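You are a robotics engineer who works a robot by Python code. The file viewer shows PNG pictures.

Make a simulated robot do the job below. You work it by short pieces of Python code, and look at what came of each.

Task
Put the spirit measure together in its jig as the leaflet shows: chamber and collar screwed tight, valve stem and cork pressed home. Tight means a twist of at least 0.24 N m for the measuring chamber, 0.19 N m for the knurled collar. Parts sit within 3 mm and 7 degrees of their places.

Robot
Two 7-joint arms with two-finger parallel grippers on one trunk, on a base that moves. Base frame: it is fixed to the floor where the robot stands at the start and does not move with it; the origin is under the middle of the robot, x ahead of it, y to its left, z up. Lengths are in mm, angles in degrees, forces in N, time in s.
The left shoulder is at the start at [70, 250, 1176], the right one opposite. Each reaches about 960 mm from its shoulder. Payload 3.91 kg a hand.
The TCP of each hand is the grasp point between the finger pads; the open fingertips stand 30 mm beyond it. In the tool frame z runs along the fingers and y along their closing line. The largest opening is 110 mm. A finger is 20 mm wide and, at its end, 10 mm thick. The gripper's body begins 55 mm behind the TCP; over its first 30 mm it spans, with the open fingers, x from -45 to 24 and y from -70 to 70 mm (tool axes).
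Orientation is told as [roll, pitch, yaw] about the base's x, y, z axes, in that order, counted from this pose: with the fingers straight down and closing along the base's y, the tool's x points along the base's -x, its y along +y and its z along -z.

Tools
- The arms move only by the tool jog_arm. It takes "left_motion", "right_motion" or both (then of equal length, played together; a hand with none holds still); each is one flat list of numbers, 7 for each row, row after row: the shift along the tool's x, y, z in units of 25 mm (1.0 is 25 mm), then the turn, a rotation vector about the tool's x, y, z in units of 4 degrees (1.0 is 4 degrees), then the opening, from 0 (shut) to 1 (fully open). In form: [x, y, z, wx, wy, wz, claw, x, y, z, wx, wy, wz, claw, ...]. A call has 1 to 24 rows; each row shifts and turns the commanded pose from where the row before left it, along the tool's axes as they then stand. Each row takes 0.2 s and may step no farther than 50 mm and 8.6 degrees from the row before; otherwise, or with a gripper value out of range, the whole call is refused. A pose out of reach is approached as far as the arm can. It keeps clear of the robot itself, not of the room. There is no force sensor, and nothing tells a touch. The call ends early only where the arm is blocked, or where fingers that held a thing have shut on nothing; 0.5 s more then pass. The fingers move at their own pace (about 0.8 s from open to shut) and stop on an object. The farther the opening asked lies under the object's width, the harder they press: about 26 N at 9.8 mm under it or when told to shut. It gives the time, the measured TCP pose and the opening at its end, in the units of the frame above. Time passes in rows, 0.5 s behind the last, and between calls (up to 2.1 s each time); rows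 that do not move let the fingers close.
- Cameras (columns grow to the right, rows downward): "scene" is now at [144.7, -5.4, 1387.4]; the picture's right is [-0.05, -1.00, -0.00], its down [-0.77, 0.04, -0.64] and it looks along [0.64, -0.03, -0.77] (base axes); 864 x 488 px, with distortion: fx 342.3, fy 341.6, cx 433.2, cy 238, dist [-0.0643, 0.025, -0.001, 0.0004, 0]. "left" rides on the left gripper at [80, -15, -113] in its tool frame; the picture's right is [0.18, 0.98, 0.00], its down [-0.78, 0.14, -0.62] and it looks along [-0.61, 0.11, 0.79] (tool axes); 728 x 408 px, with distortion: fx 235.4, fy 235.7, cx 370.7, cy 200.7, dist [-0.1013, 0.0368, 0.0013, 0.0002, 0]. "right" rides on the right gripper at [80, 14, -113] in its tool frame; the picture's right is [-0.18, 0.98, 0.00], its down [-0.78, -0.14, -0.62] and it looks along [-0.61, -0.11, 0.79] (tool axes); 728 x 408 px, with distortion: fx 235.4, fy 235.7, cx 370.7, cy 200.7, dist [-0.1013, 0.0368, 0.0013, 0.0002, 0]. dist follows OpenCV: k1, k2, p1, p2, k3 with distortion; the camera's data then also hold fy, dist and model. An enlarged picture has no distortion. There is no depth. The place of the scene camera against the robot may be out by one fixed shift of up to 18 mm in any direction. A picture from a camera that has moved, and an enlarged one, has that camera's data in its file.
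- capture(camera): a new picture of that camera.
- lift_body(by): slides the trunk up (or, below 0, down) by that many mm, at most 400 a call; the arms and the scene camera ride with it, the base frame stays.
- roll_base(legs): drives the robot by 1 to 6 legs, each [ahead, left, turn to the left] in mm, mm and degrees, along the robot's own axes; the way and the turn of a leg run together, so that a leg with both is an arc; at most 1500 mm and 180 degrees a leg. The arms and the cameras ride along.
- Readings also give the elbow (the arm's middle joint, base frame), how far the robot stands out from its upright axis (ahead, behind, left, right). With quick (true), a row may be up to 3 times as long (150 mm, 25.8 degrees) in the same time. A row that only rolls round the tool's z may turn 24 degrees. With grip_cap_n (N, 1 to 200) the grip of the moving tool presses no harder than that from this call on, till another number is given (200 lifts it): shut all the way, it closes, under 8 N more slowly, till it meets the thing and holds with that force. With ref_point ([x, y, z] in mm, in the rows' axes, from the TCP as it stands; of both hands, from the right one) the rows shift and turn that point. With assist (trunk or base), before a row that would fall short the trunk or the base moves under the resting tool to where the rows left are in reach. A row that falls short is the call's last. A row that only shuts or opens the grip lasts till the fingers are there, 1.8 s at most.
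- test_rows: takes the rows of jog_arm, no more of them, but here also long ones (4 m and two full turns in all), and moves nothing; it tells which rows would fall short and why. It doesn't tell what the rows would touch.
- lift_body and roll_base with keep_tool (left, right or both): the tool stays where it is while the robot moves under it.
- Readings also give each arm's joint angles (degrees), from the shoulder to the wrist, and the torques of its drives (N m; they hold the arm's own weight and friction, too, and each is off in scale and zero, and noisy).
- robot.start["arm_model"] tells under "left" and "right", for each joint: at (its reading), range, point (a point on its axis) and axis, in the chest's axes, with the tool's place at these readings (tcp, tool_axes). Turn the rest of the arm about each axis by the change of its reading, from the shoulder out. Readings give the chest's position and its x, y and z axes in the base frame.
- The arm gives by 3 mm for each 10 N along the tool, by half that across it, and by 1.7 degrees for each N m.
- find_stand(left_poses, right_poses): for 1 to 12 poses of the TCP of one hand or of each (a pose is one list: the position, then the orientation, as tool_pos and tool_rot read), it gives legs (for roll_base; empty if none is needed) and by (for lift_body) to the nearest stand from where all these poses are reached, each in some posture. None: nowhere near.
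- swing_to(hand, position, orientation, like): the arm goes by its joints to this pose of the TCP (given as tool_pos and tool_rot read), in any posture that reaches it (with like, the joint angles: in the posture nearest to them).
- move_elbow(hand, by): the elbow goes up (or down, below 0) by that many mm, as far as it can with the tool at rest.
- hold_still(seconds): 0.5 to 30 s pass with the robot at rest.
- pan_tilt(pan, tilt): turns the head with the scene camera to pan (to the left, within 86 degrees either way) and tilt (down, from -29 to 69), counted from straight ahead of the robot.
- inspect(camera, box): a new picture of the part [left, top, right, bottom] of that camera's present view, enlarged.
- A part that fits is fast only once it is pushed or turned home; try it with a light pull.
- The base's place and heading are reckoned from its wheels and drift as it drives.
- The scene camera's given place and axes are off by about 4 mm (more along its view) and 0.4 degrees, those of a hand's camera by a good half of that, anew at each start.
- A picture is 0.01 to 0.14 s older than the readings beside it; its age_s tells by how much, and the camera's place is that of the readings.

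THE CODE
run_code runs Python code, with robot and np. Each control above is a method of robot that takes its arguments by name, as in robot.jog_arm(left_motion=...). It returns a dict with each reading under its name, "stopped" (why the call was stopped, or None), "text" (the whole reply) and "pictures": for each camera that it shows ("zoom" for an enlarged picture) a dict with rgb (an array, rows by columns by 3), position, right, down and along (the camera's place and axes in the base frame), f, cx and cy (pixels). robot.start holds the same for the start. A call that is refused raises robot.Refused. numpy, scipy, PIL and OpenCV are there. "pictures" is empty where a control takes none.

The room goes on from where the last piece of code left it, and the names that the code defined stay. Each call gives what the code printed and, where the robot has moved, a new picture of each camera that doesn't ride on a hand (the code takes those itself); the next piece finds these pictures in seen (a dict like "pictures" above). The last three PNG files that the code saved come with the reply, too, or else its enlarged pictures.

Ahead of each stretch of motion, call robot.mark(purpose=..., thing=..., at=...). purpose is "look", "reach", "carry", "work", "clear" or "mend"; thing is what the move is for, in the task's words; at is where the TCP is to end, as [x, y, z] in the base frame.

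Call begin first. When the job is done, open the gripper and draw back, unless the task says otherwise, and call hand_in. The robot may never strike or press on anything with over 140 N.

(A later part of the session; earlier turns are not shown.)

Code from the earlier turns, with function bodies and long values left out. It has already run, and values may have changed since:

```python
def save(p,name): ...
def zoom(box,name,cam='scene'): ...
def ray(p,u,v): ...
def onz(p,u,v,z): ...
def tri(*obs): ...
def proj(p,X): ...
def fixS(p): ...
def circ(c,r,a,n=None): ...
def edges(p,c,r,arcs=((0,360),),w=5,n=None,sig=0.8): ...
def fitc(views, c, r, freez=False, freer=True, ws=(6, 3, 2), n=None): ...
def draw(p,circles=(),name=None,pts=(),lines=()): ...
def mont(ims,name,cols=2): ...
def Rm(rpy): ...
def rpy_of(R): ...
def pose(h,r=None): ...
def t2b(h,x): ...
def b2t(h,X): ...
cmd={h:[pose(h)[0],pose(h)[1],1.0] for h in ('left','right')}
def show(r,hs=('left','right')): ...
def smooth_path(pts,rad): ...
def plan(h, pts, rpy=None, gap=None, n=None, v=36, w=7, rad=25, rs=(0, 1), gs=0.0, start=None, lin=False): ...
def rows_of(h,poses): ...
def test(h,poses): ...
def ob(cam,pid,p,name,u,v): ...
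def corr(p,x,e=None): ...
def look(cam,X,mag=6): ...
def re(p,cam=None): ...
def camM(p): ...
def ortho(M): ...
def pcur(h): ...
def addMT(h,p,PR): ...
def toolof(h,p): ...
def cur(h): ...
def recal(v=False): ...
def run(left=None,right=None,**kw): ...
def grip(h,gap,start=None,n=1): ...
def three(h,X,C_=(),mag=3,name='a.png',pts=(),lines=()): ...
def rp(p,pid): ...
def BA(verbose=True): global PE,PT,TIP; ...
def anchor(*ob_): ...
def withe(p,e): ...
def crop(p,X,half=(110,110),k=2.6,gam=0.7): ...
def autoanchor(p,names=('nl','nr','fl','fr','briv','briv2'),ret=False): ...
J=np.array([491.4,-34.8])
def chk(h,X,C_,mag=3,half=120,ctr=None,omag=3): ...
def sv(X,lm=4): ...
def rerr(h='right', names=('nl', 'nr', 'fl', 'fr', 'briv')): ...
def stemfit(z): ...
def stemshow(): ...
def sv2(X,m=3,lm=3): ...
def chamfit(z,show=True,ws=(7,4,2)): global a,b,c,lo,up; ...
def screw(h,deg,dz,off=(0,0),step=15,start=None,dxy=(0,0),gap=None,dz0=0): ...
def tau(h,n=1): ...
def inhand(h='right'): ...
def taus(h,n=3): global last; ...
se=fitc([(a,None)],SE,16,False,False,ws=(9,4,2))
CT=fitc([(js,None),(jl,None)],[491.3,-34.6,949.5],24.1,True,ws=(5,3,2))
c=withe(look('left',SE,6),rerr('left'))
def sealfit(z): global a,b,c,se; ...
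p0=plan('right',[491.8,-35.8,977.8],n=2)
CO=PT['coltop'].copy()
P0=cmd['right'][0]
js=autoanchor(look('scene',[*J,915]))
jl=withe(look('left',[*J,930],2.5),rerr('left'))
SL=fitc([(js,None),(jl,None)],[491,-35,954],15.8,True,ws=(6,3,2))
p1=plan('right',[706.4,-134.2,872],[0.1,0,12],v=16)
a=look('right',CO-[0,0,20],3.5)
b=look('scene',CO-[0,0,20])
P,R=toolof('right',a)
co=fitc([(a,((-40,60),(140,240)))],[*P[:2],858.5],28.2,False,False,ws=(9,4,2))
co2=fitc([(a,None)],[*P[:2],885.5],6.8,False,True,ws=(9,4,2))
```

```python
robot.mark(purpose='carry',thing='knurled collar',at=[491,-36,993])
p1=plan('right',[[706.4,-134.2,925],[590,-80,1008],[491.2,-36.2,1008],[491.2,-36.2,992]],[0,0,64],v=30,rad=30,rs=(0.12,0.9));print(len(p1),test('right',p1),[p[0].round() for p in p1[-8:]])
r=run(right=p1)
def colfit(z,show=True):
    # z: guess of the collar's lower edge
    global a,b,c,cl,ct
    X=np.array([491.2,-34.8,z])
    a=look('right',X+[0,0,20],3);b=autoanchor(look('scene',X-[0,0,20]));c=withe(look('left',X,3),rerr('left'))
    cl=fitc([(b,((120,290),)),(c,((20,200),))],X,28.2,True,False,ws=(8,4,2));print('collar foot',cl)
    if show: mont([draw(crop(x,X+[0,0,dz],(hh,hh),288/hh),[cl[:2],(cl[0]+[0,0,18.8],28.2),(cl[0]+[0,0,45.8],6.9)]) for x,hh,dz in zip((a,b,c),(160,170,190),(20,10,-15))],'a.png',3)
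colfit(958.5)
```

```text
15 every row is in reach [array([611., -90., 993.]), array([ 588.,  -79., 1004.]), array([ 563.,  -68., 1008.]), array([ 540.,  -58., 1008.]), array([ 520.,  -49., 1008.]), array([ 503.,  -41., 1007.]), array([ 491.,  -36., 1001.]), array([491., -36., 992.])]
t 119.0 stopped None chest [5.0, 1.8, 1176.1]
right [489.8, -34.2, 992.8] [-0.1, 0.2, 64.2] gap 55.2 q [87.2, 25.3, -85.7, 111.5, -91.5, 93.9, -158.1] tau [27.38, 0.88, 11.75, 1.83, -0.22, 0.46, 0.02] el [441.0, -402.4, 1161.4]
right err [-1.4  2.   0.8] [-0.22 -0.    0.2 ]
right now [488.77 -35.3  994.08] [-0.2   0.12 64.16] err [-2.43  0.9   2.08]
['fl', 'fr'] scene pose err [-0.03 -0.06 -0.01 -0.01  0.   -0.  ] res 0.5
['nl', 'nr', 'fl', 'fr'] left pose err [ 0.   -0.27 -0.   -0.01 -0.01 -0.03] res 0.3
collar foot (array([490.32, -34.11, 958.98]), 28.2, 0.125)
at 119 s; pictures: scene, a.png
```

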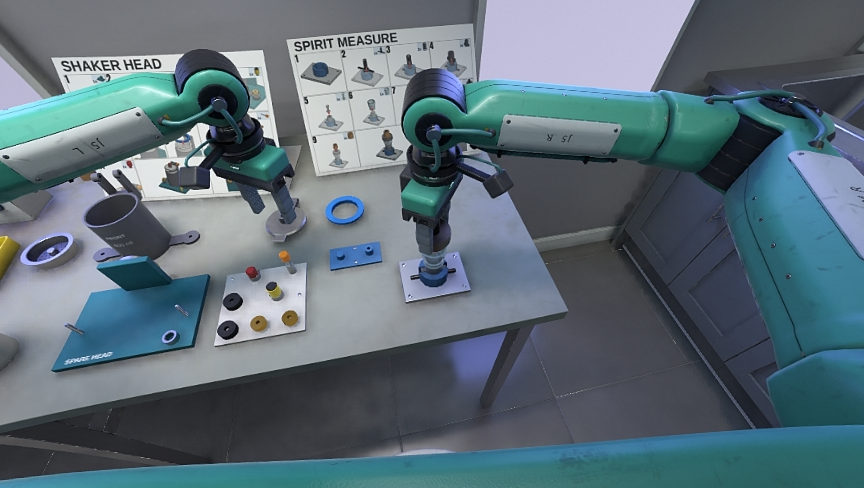

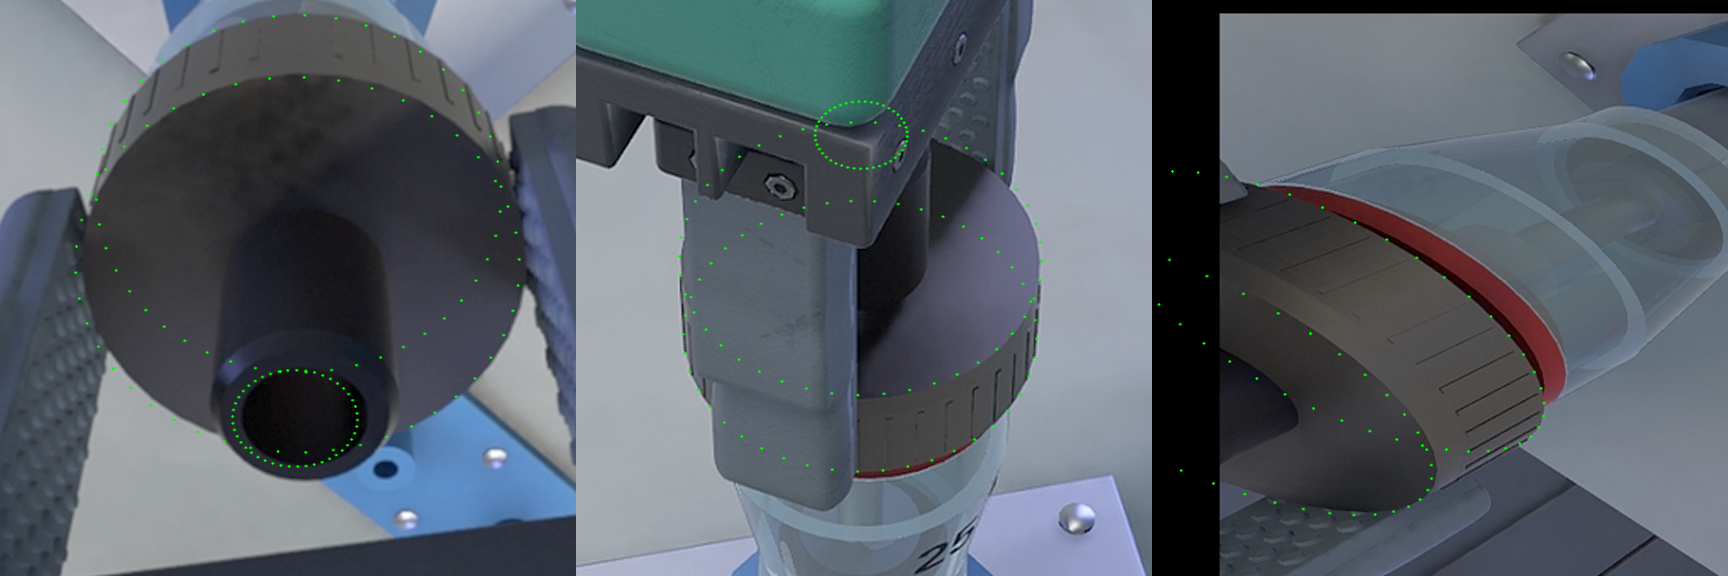

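```python
robot.mark(purpose='carry',thing='knurled collar',at=[491.3,-36.3,982])
r=run(right=plan('right',[491.3,-36.3,981.5],n=5))
colfit(948.5)
```

```text
t 120.2 stopped None chest [4.6, 0.6, 1174.6]
right [490.1, -35.8, 985.7] [-0.6, 0.0, 64.1] gap 55.5 q [87.6, 25.4, -87.1, 111.5, -91.9, 92.8, -158.1] tau [24.31, -0.48, 9.59, 1.57, 0.01, 0.32, -0.03] el [440.2, -401.9, 1161.1]
right err [-1.2  0.5  4.2] [-0.26 -0.54  0.1 ]
right now [490.93 -35.9  985.85] [-0.5   0.13 64.11] err [-0.37  0.4   4.35]
['nr', 'fr'] scene pose err [-0.04 -0.11 -0.01 -0.01  0.   -0.01] res 0.2
['nl', 'nr', 'fl', 'fr'] left pose err [-0.03 -0.33  0.   -0.01 -0.01 -0.04] res 0.3
collar foot (array([491.43, -34.25, 952.09]), 28.2, 0.108)
at 120 s; pictures: scene, a.png
```

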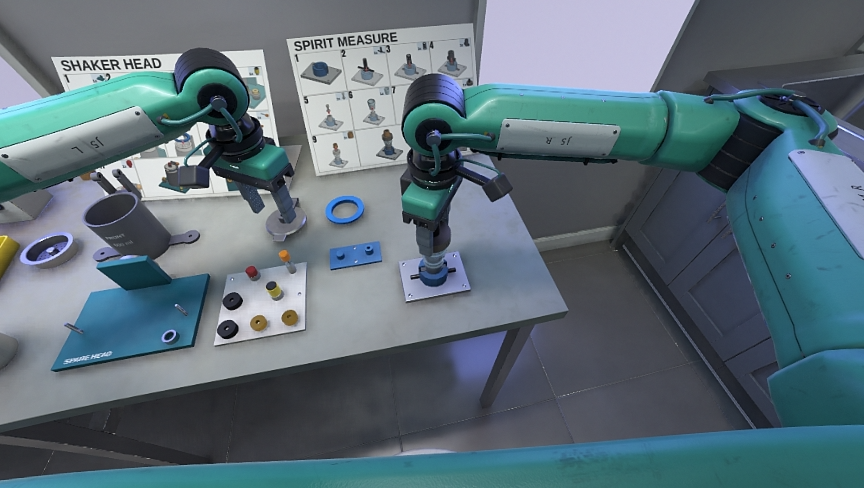

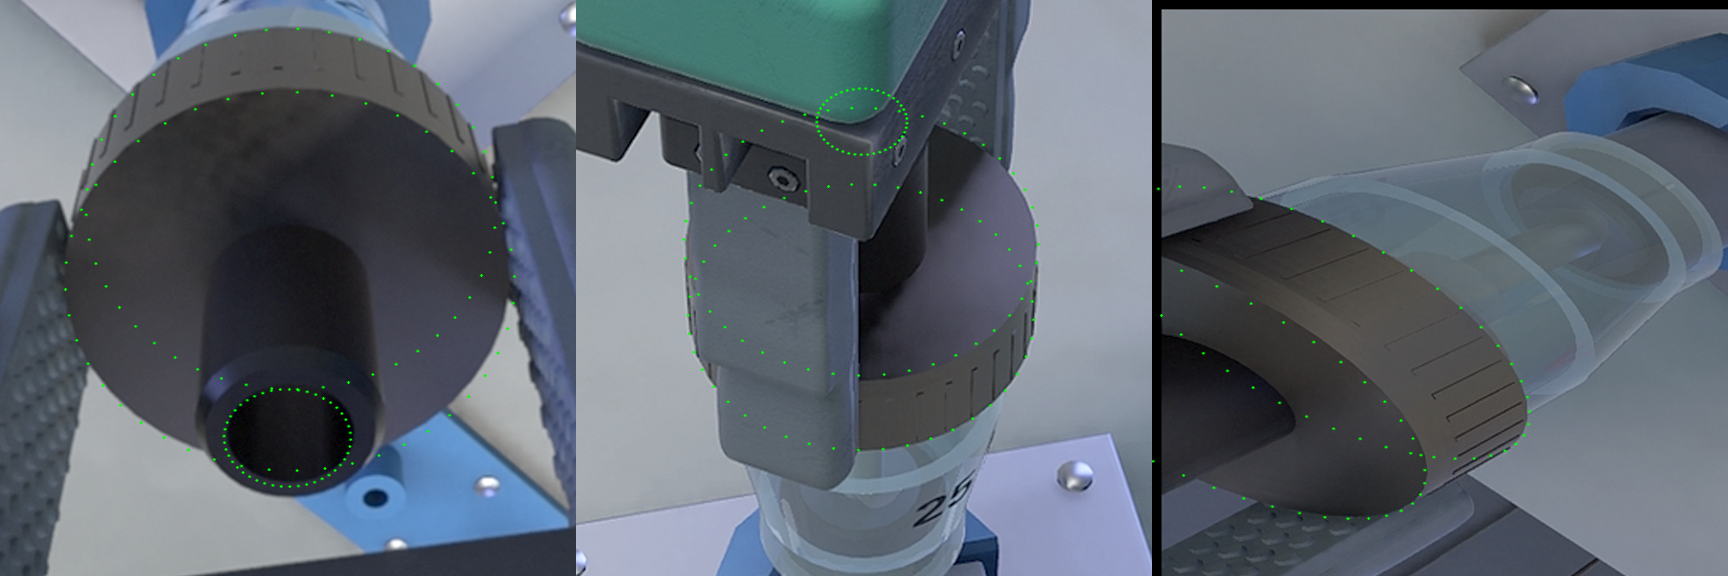

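```python
robot.mark(purpose='carry',thing='knurled collar',at=[491.2,-37.1,980])
p0=plan('right',[491.2,-37.1,983],n=2)
r=run(right=p0+plan('right',[491.2,-37.1,979.5],n=3,start=p0[-1]))
colfit(948)
```

```text
t 121.4 stopped None chest [5.0, 0.6, 1174.5]
right [492.1, -37.2, 981.4] [-0.1, 0.0, 64.2] gap 55.3 q [87.3, 25.6, -87.2, 111.4, -92.0, 92.5, -158.4] tau [27.39, 0.8, 11.86, 1.61, -0.17, 0.48, 0.01] el [438.2, -406.4, 1160.8]
right err [ 0.9 -0.1  1.9] [-0.04 -0.09  0.2 ]
right now [491.42 -37.28 982.51] [-0.21  0.1  64.14] err [ 0.22 -0.18  3.01]
['nr', 'fr'] scene pose err [-0.02 -0.09  0.01 -0.01  0.   -0.01] res 0.3
['nl', 'nr', 'fl', 'fr'] left pose err [-0.03 -0.36 -0.01 -0.01 -0.01 -0.03] res 0.3
collar foot (array([491.58, -35.29, 948.14]), 28.2, 0.144)
at 121 s; pictures: scene, a.png
```

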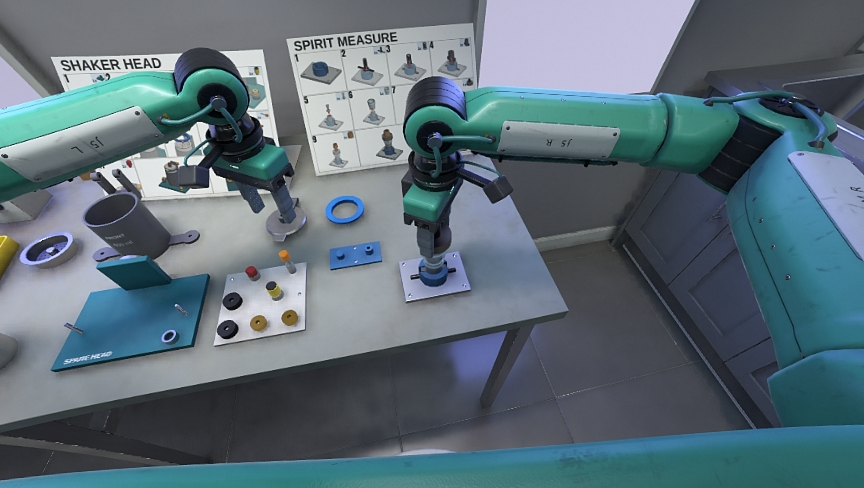

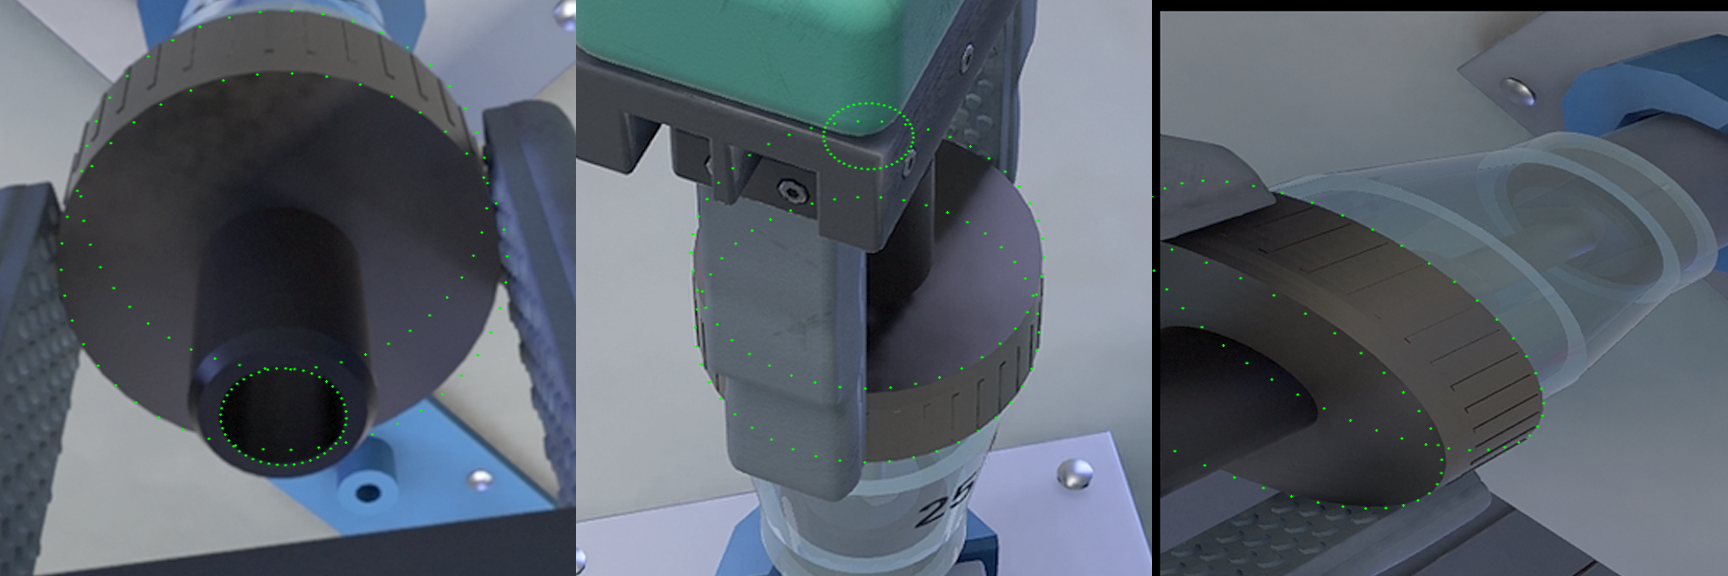

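```python
robot.mark(purpose='carry',thing='knurled collar',at=[491.2,-37,975])
r=run(right=plan('right',[491.2,-37.0,973],n=4))
colfit(943)
```

```text
t 122.4 stopped None chest [4.4, 0.7, 1174.7]
right [490.4, -38.7, 977.9] [0.0, 0.0, 64.1] gap 55.3 q [86.9, 25.7, -87.5, 111.6, -92.5, 92.1, -158.4] tau [23.86, 0.26, 9.07, 1.7, -0.28, 0.53, 0.03] el [437.3, -403.6, 1155.7]
right err [-0.8 -1.7  4.9] [0.  0.  0.1]
right now [489.44 -37.09 977.41] [-0.23  0.11 64.18] err [-1.76 -0.09  4.41]
['nr', 'fr'] scene pose err [-0.06 -0.1  -0.02 -0.01  0.01 -0.01] res 0.2
['nl', 'nr', 'fl', 'fr'] left pose err [-0.04 -0.29 -0.   -0.01 -0.   -0.03] res 0.4
collar foot (array([490.33, -35.63, 944.42]), 28.2, 0.1)
at 122 s; pictures: scene, a.png
```

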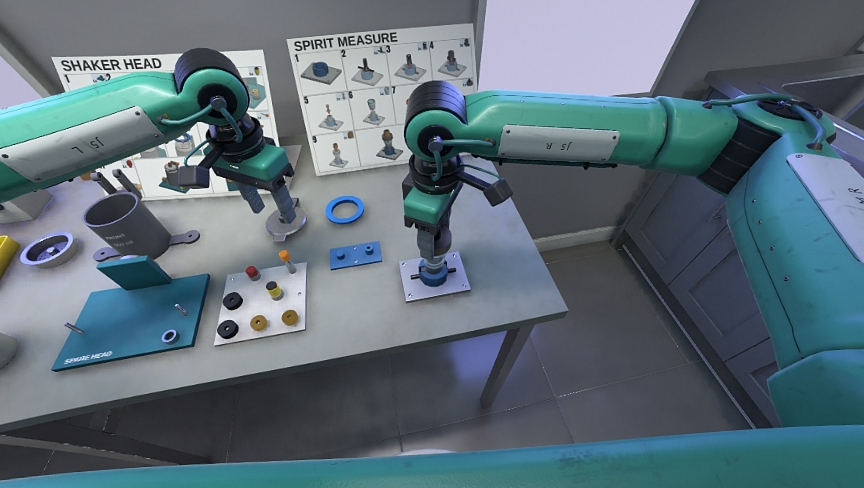

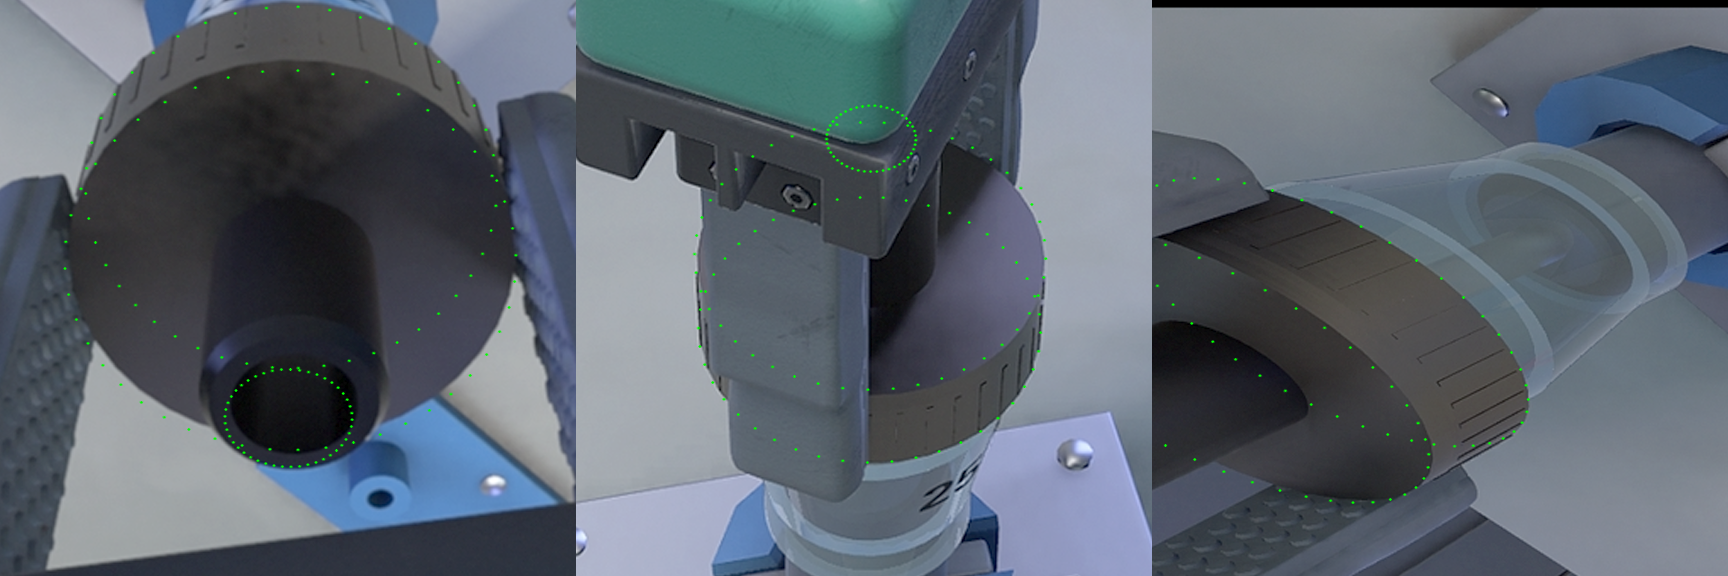

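```python
robot.mark(purpose='work',thing='knurled collar',at=[491.3,-35.4,975])
i0=inhand()
def rep(r): print(r['right_tool_pos'],r['right_tool_rot'],r['right_joint angles'][6],r['right_joint torques'],rpy_of(cmd['right'][1]).round(1),r['stopped'])
r=run(right=screw('right',165,-0.8,(-1.2,0.2),dxy=(-0.2,0.4),dz0=1.0),grip_cap_n=11,quiet=True);rep(r)
colfit(943.6,False)
if tau('right')<0.14 and not r['stopped']:
    r=run(right=screw('right',156,-0.8,(-1.2,0.2)),quiet=True);rep(r)
mont([i0,inhand()],'b.png')
colfit(942.8)
```

```text
[491.3, -33.5, 975.2] [0.3, 0.2, -100.8] 6.4 [24.77, -0.36, 10.08, 1.96, -0.11, 0.57, 0.0] [   0.    0. -101.] None
['nr', 'fr'] scene pose err [-0.   -0.04  0.01 -0.   -0.   -0.  ] res 0.1
['nl', 'nr', 'fl', 'fr'] left pose err [ 0.   -0.27 -0.   -0.01 -0.01 -0.03] res 0.3
collar foot (array([491.14, -35.45, 943.42]), 28.2, 0.106)
[491.4, -35.2, 975.0] [-0.4, 0.1, 103.4] 161.9 [24.8, 0.4, 10.28, 2.5, -0.05, 0.48, 0.0] [  0.   0. 103.] None
['nr', 'fr'] scene pose err [-0.02 -0.08  0.   -0.01  0.   -0.01] res 0.2
['nl', 'nr', 'fl', 'fr'] left pose err [-0.01 -0.31 -0.02 -0.01 -0.01 -0.02] res 0.3
collar foot (array([490.86, -34.77, 942.36]), 28.2, 0.133)
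at 127 s; pictures: scene, b.png, a.png
```

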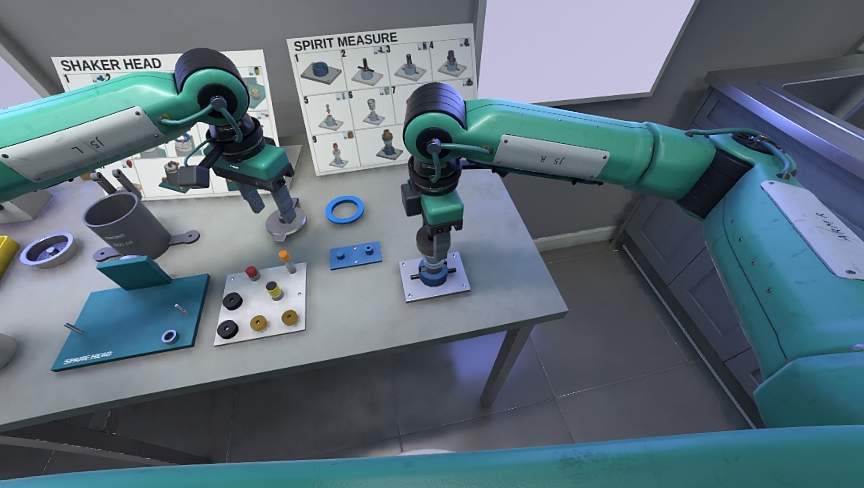

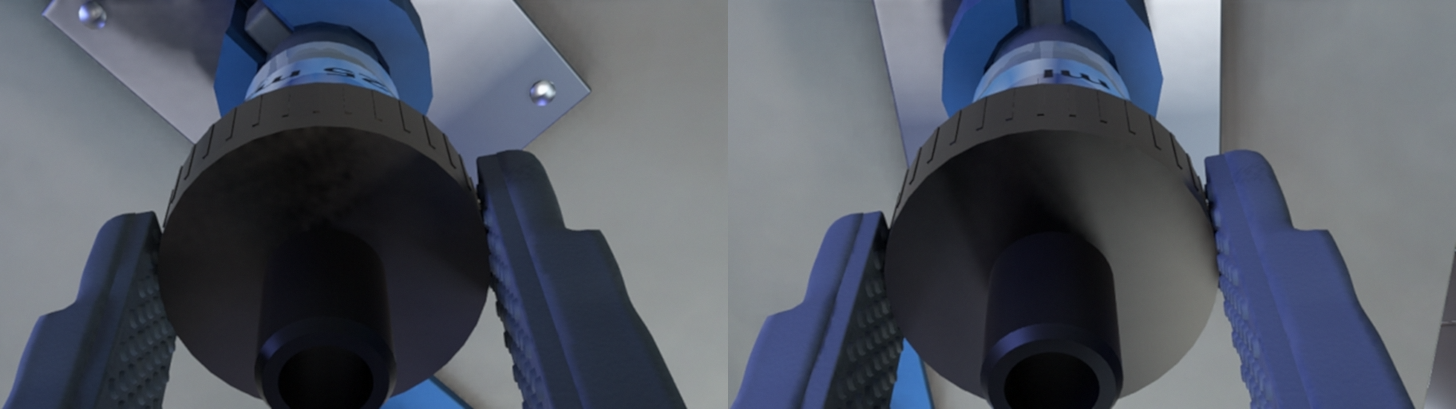

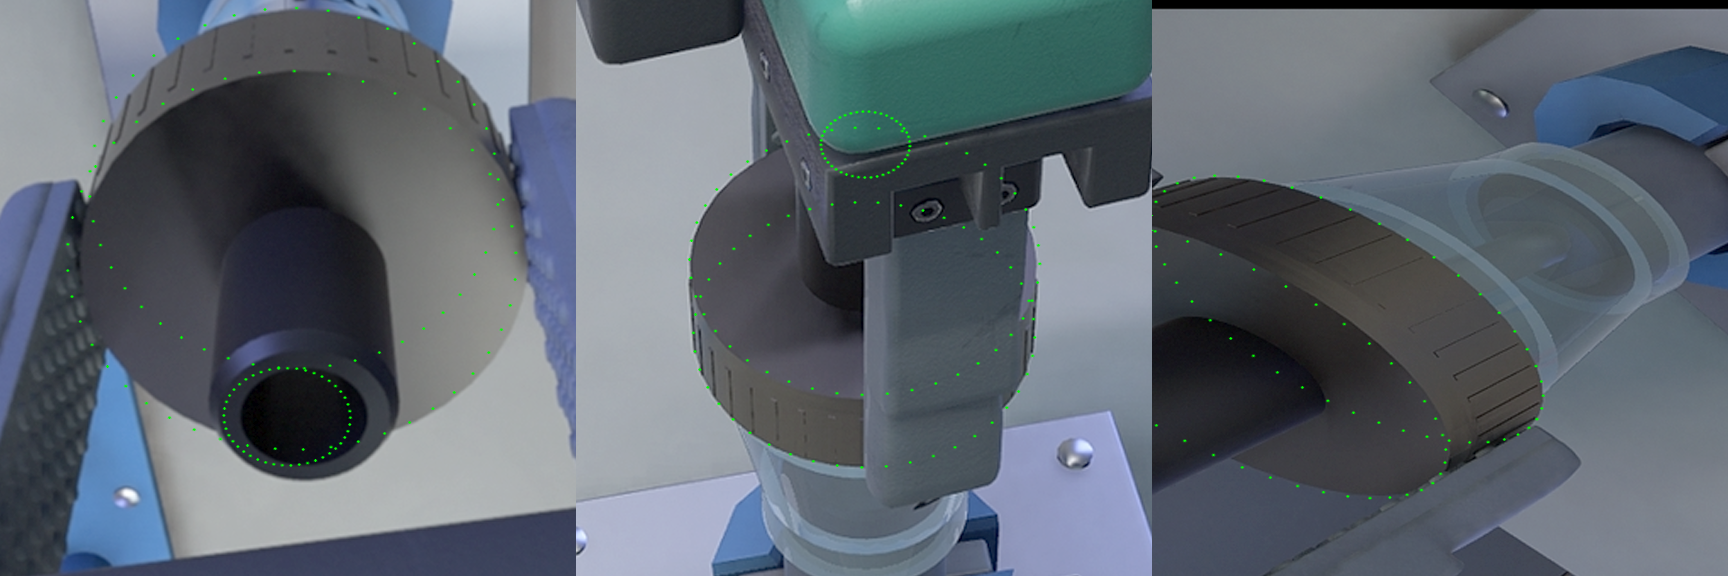

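```python
robot.mark(purpose='work',thing='knurled collar',at=[491.2,-35.4,973])
def regrip(z,back=321,gap=72):
    P,R,g=cmd['right']; p0=[(np.array([491.2,-35.4,z]),R,gap/110)]; p0=p0+grip('right',gap,p0[-1])
    p1=screw('right',-back,0,step=23,start=p0[-1]); return run(right=p0+p1+grip('right',0,p1[-1]),quiet=True)
rep(regrip(972.5)); i0=inhand()
for k,(d,dz) in enumerate(((120,-1.6),(75,-0.4),(63,-0.35),(63,-0.35))):
    r=run(right=screw('right',d,dz),quiet=True);rep(r)
    if tau('right')>0.12 or r['stopped']: break
mont([i0,inhand()],'b.png')
colfit(941)
```

```text
[491.1, -35.9, 972.6] [0.0, 0.0, 64.2] -158.5 [27.39, 0.64, 11.84, 2.11, -0.19, 0.49, -0.01] [ 0.  0. 64.] None
[491.9, -35.9, 971.6] [0.0, 0.3, -55.9] -38.7 [27.29, 1.46, 12.07, 1.8, -0.12, 0.59, 0.03] [  0.   0. -56.] None
[491.0, -36.5, 971.9] [0.2, 0.2, -131.1] 36.7 [25.78, -0.05, 10.66, 2.19, 0.18, 0.59, -0.01] [   0.    0. -131.] None
[490.6, -36.5, 971.5] [-0.1, 0.2, 166.0] 99.4 [25.76, 1.17, 10.84, 2.3, -0.04, 0.58, 0.06] [  0.   0. 166.] None
[491.6, -35.7, 971.2] [-0.2, 0.2, 102.9] 162.2 [25.44, -0.32, 9.38, 2.06, 0.08, 0.65, 0.03] [  0.   0. 103.] None
['nr', 'fl', 'fr'] scene pose err [-0.03 -0.08 -0.   -0.01  0.   -0.  ] res 0.4
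['nl', 'nr', 'fl', 'fr'] left pose err [-0.01 -0.27  0.02 -0.02 -0.01 -0.04] res 0.3
collar foot (array([490.89, -35.18, 940.78]), 28.2, 0.121)
at 138 s; pictures: scene, b.png, a.png
```

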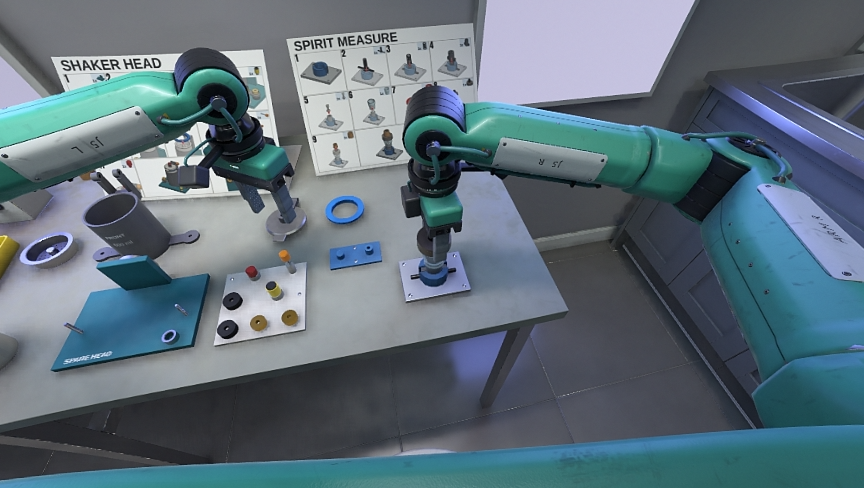

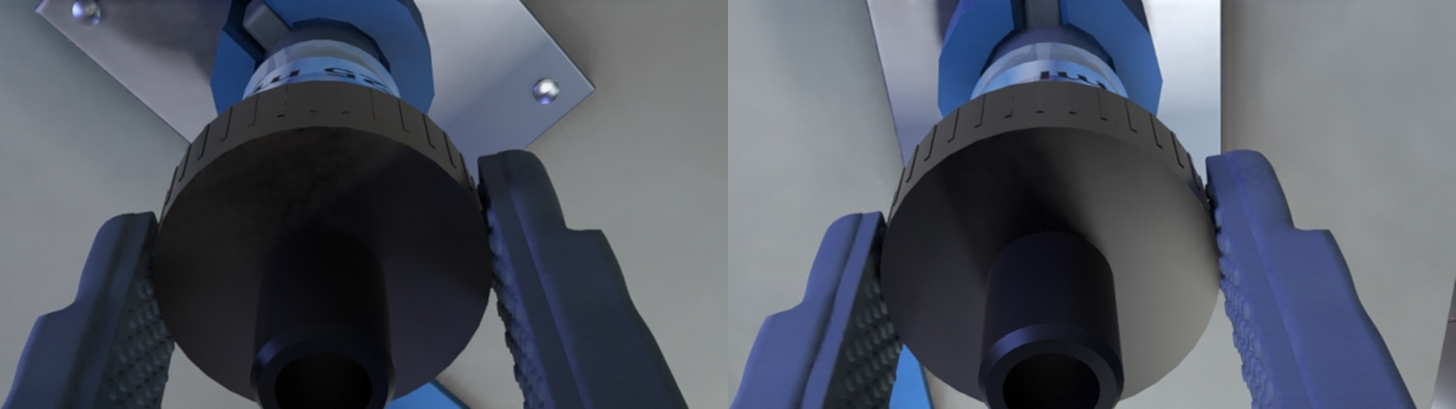

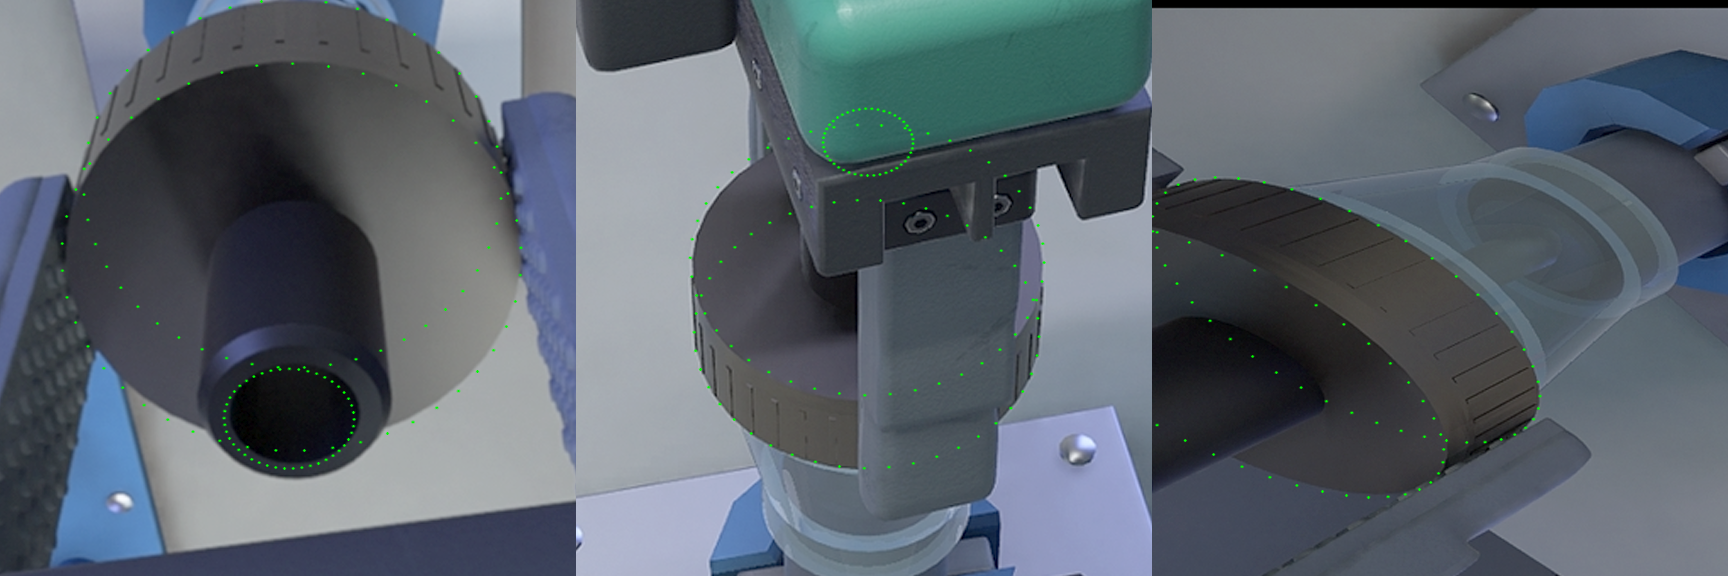

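```python
robot.mark(purpose='work',thing='knurled collar',at=[491.2,-35.4,971])
rep(regrip(970.8,back=230)); i0=inhand()
for k in range(8):
    r=run(right=screw('right',45 if k==0 else 26,-1.1 if k==0 else -0.15,step=13),quiet=True,grip_cap_n=17);rep(r)
    if tau('right')>0.14 or r['stopped']: break
print(taus('right',2))
mont([i0,inhand()],'b.png')
colfit(940.3)
```

```text
[489.4, -35.9, 971.1] [0.0, 0.0, -26.7] -67.5 [27.12, 1.19, 12.0, 2.01, -0.14, 0.54, -0.03] [  0.   0. -27.] None
[491.1, -35.3, 969.9] [0.1, 0.1, -72.0] -22.4 [24.72, 0.75, 10.06, 1.86, -0.11, 0.7, 0.02] [  0.   0. -72.] None
[491.6, -35.4, 969.9] [0.1, -0.1, -97.7] 3.2 [26.48, 1.01, 10.4, 1.9, -0.03, 0.68, 0.22] [  0.   0. -98.] None
[0.22, 0.17]
['nr', 'fr'] scene pose err [-0.08 -0.09 -0.03 -0.01  0.01 -0.01] res 0.5
['nl', 'nr', 'fl', 'fr'] left pose err [ 0.01 -0.3   0.   -0.01 -0.01 -0.02] res 0.3
collar foot (array([490.61, -36.12, 940.61]), 28.2, 0.107)
at 145 s; pictures: scene, b.png, a.png
```

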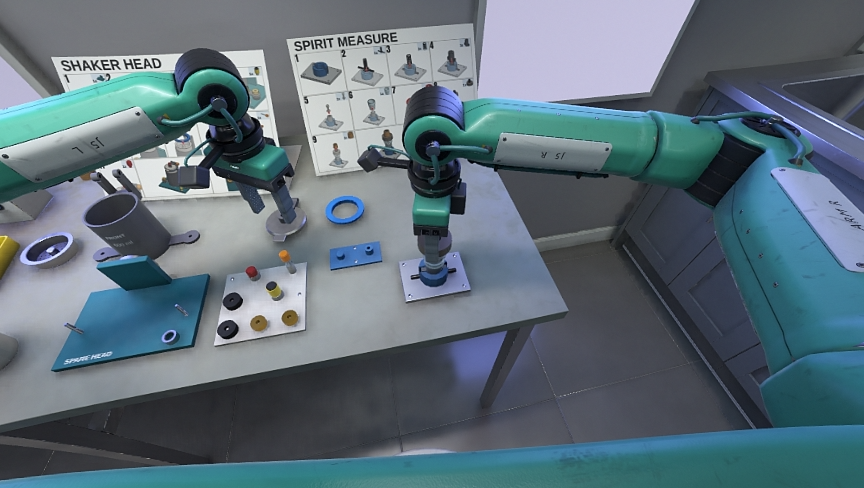

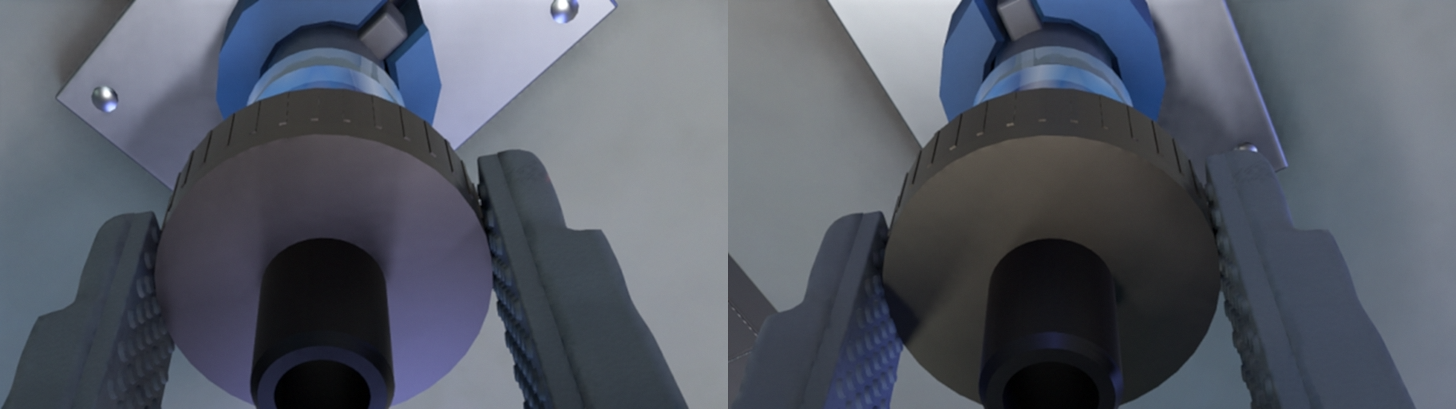

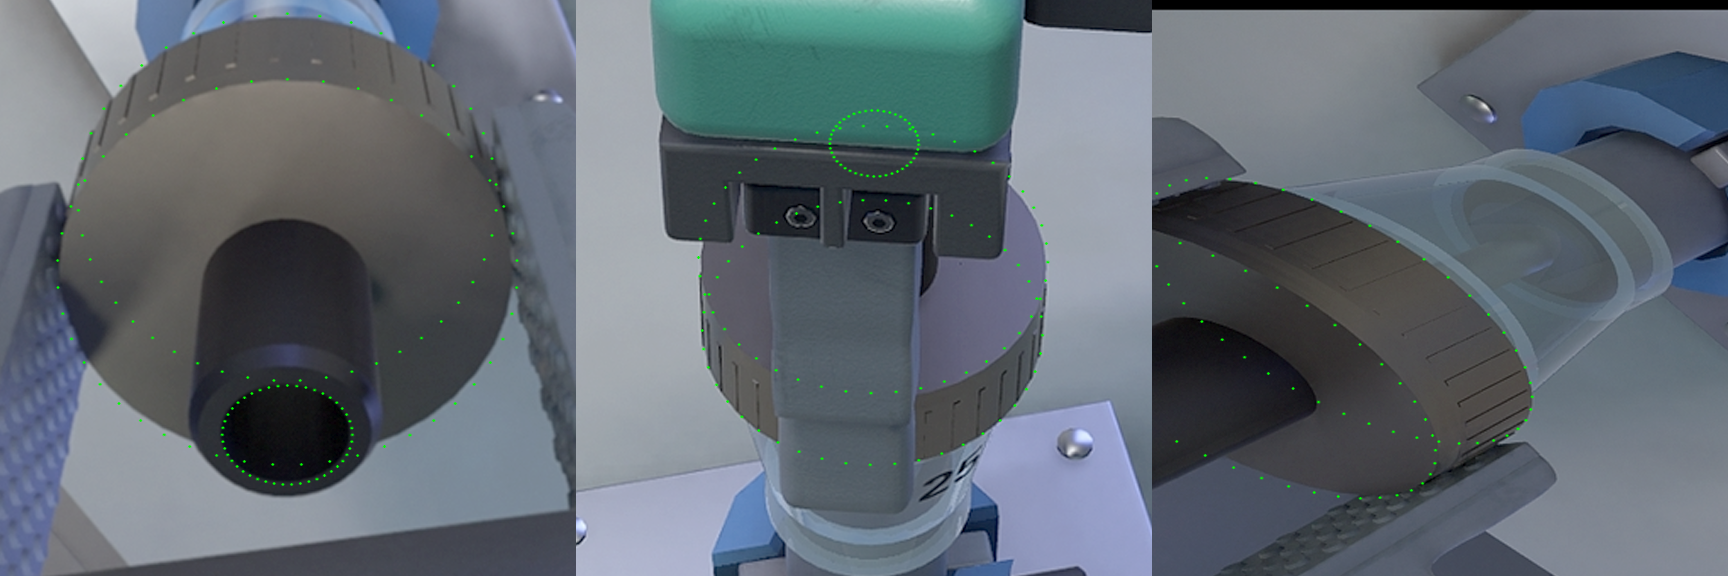

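```python
robot.mark(purpose='work',thing='knurled collar',at=[491.2,-35.4,970])
ims=[inhand()]
for k in range(4):
    r=run(right=screw('right',5,0,step=2.5,dxy=(0.05,0.15)),quiet=True,grip_cap_n=18);rep(r);t=taus('right',2);print(t); ims.append(inhand())
    if np.mean(t)>0.30 or r['stopped']: break
mont(ims,'b.png')
colfit(940.3)
```

```text
[492.2, -35.0, 970.5] [0.0, 0.1, -102.3] 7.7 [25.43, 1.81, 10.75, 2.09, -0.05, 0.64, 0.27] [   0.    0. -103.] None
[0.27, 0.22]
[491.9, -35.2, 970.7] [0.2, 0.0, -107.4] 12.9 [25.62, 0.72, 10.89, 1.85, -0.07, 0.48, 0.14] [   0.    0. -108.] None
[0.14, 0.18]
[490.7, -36.3, 970.3] [0.4, -0.1, -112.4] 18.1 [27.46, -1.27, 11.22, 2.46, 0.12, 0.41, 0.15] [   0.    0. -113.] None
[0.15, 0.1]
[491.4, -34.4, 970.0] [0.2, 0.2, -117.7] 23.5 [25.51, 0.01, 10.95, 2.74, 0.23, 0.4, -0.02] [   0.    0. -118.] None
[-0.02, 0.0]
['nr', 'fr'] scene pose err [-0.04 -0.08 -0.   -0.01  0.   -0.01] res 0.2
['nl', 'nr', 'fl', 'fr'] left pose err [-0.03 -0.22  0.04 -0.02 -0.   -0.03] res 0.2
collar foot (array([489.85, -34.3 , 940.54]), 28.2, 0.099)
at 150 s; pictures: scene, b.png, a.png
```

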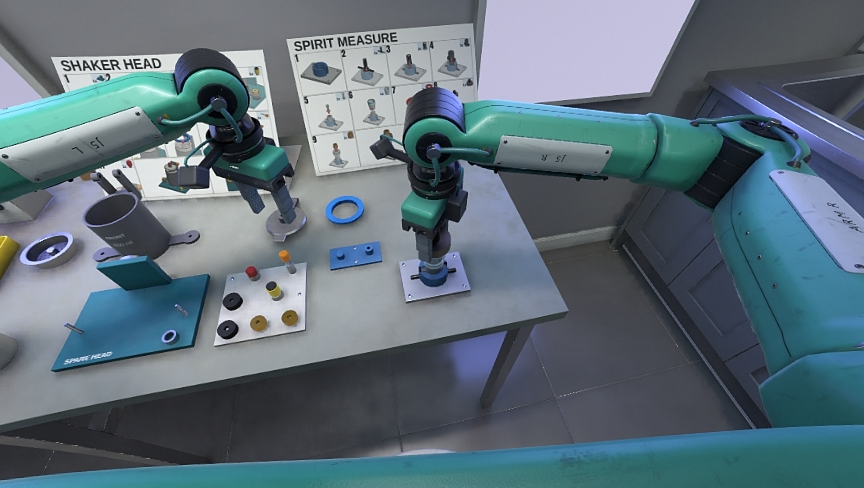

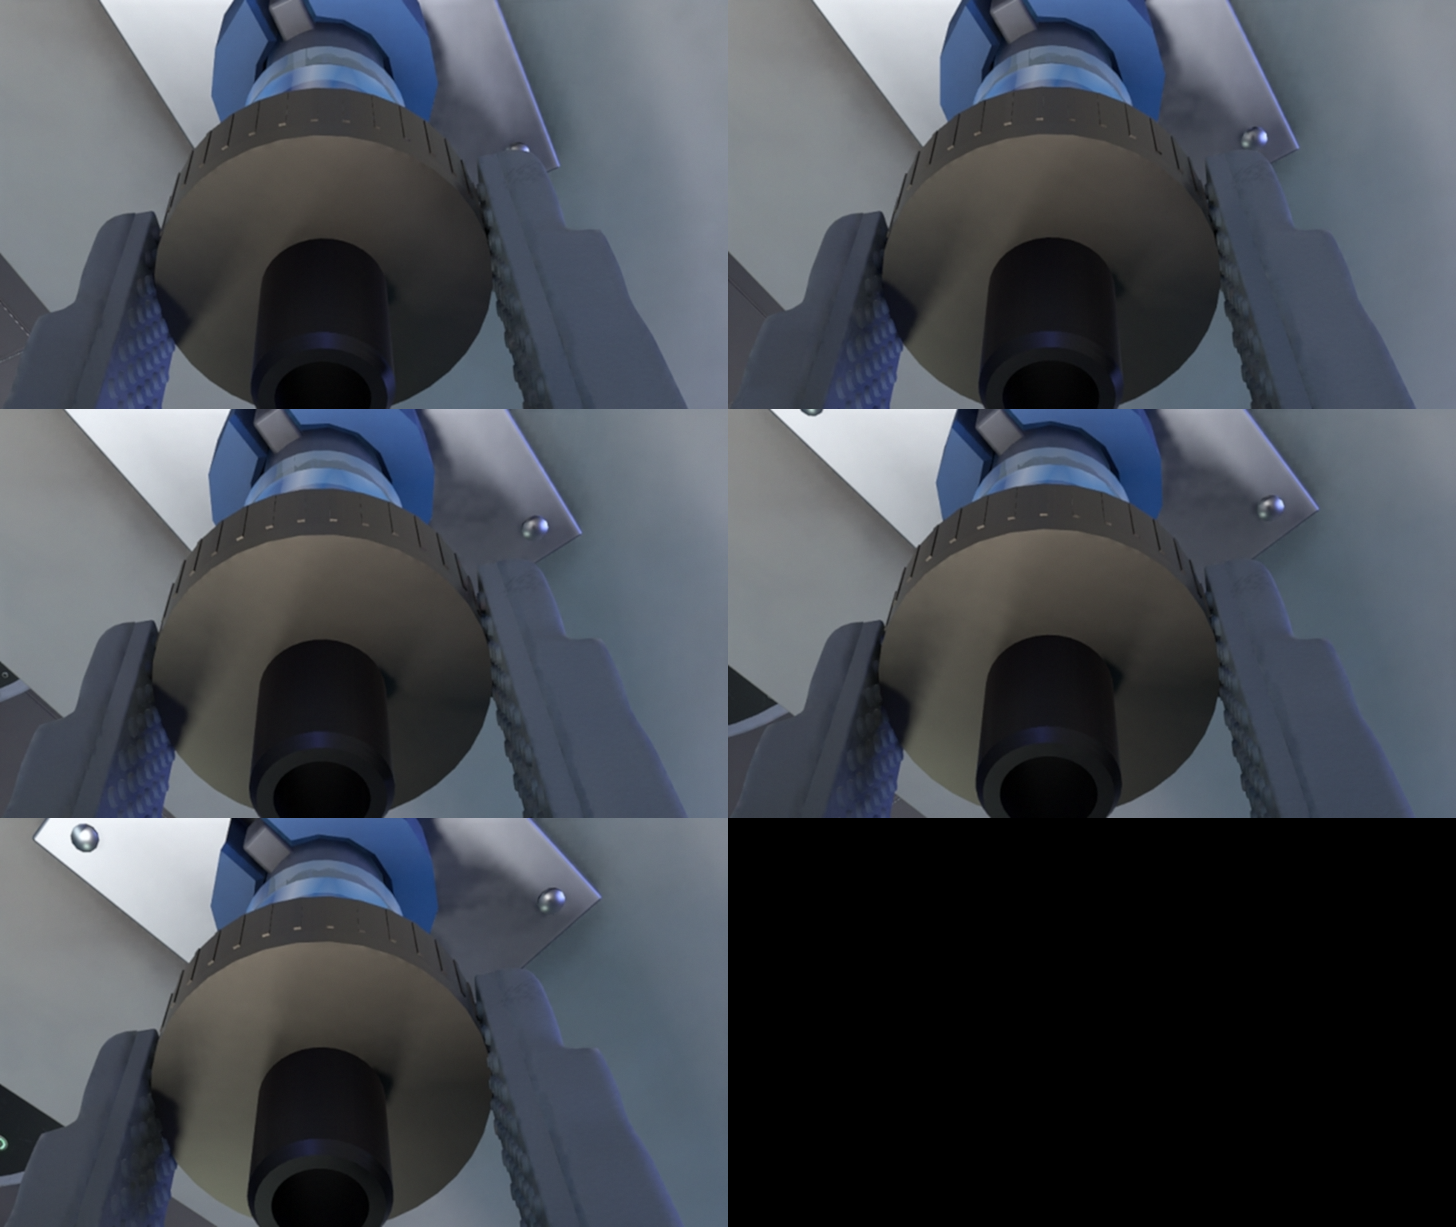

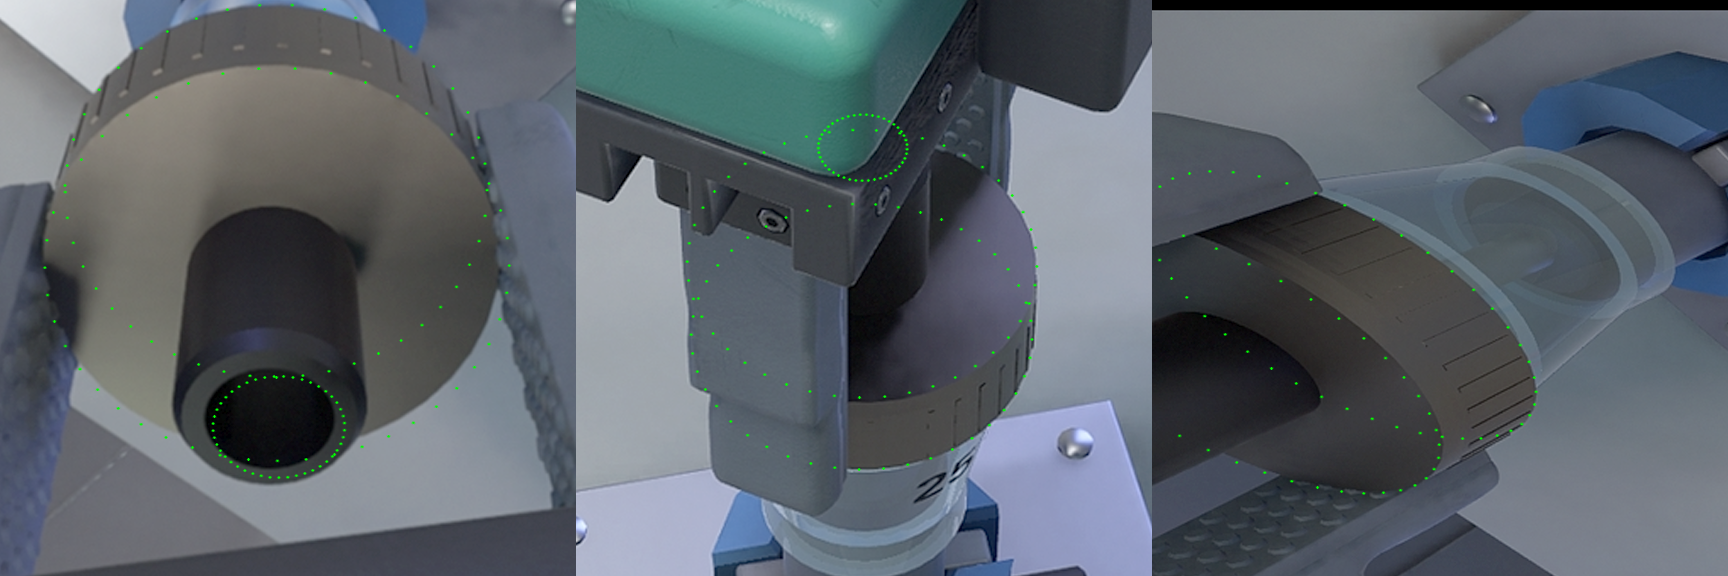

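```python
robot.mark(purpose='work',thing='knurled collar',at=[491.2,-35.4,970])
ims=[inhand()]
for k in range(5):
    r=run(right=screw('right',4,0.1,step=2),quiet=True,grip_cap_n=25);rep(r);t=taus('right',2);print(t); ims.append(inhand())
    if np.mean(t)>0.30 or r['stopped']: break
mont([x[:250] for x in ims],'b.png')
colfit(940.3)
```

```text
[491.3, -34.8, 971.0] [0.3, 0.3, -121.2] 26.9 [26.81, 1.38, 11.84, 2.33, -0.13, 0.59, 0.21] [   0.    0. -122.] None
[0.21, 0.22]
[489.3, -36.6, 970.0] [0.1, 0.2, -124.5] 30.1 [26.3, 0.0, 10.56, 1.99, 0.06, 0.51, 0.55] [   0.    0. -126.] None
[0.55, 0.53]
['nr', 'fr'] scene pose err [-0.03 -0.08 -0.   -0.01  0.   -0.01] res 0.2
['nl', 'nr', 'fl', 'fr'] left pose err [-0.01 -0.33  0.   -0.02 -0.01 -0.04] res 0.3
collar foot (array([491.  , -34.61, 940.39]), 28.2, 0.1)
at 152 s; pictures: scene, b.png, a.png
```

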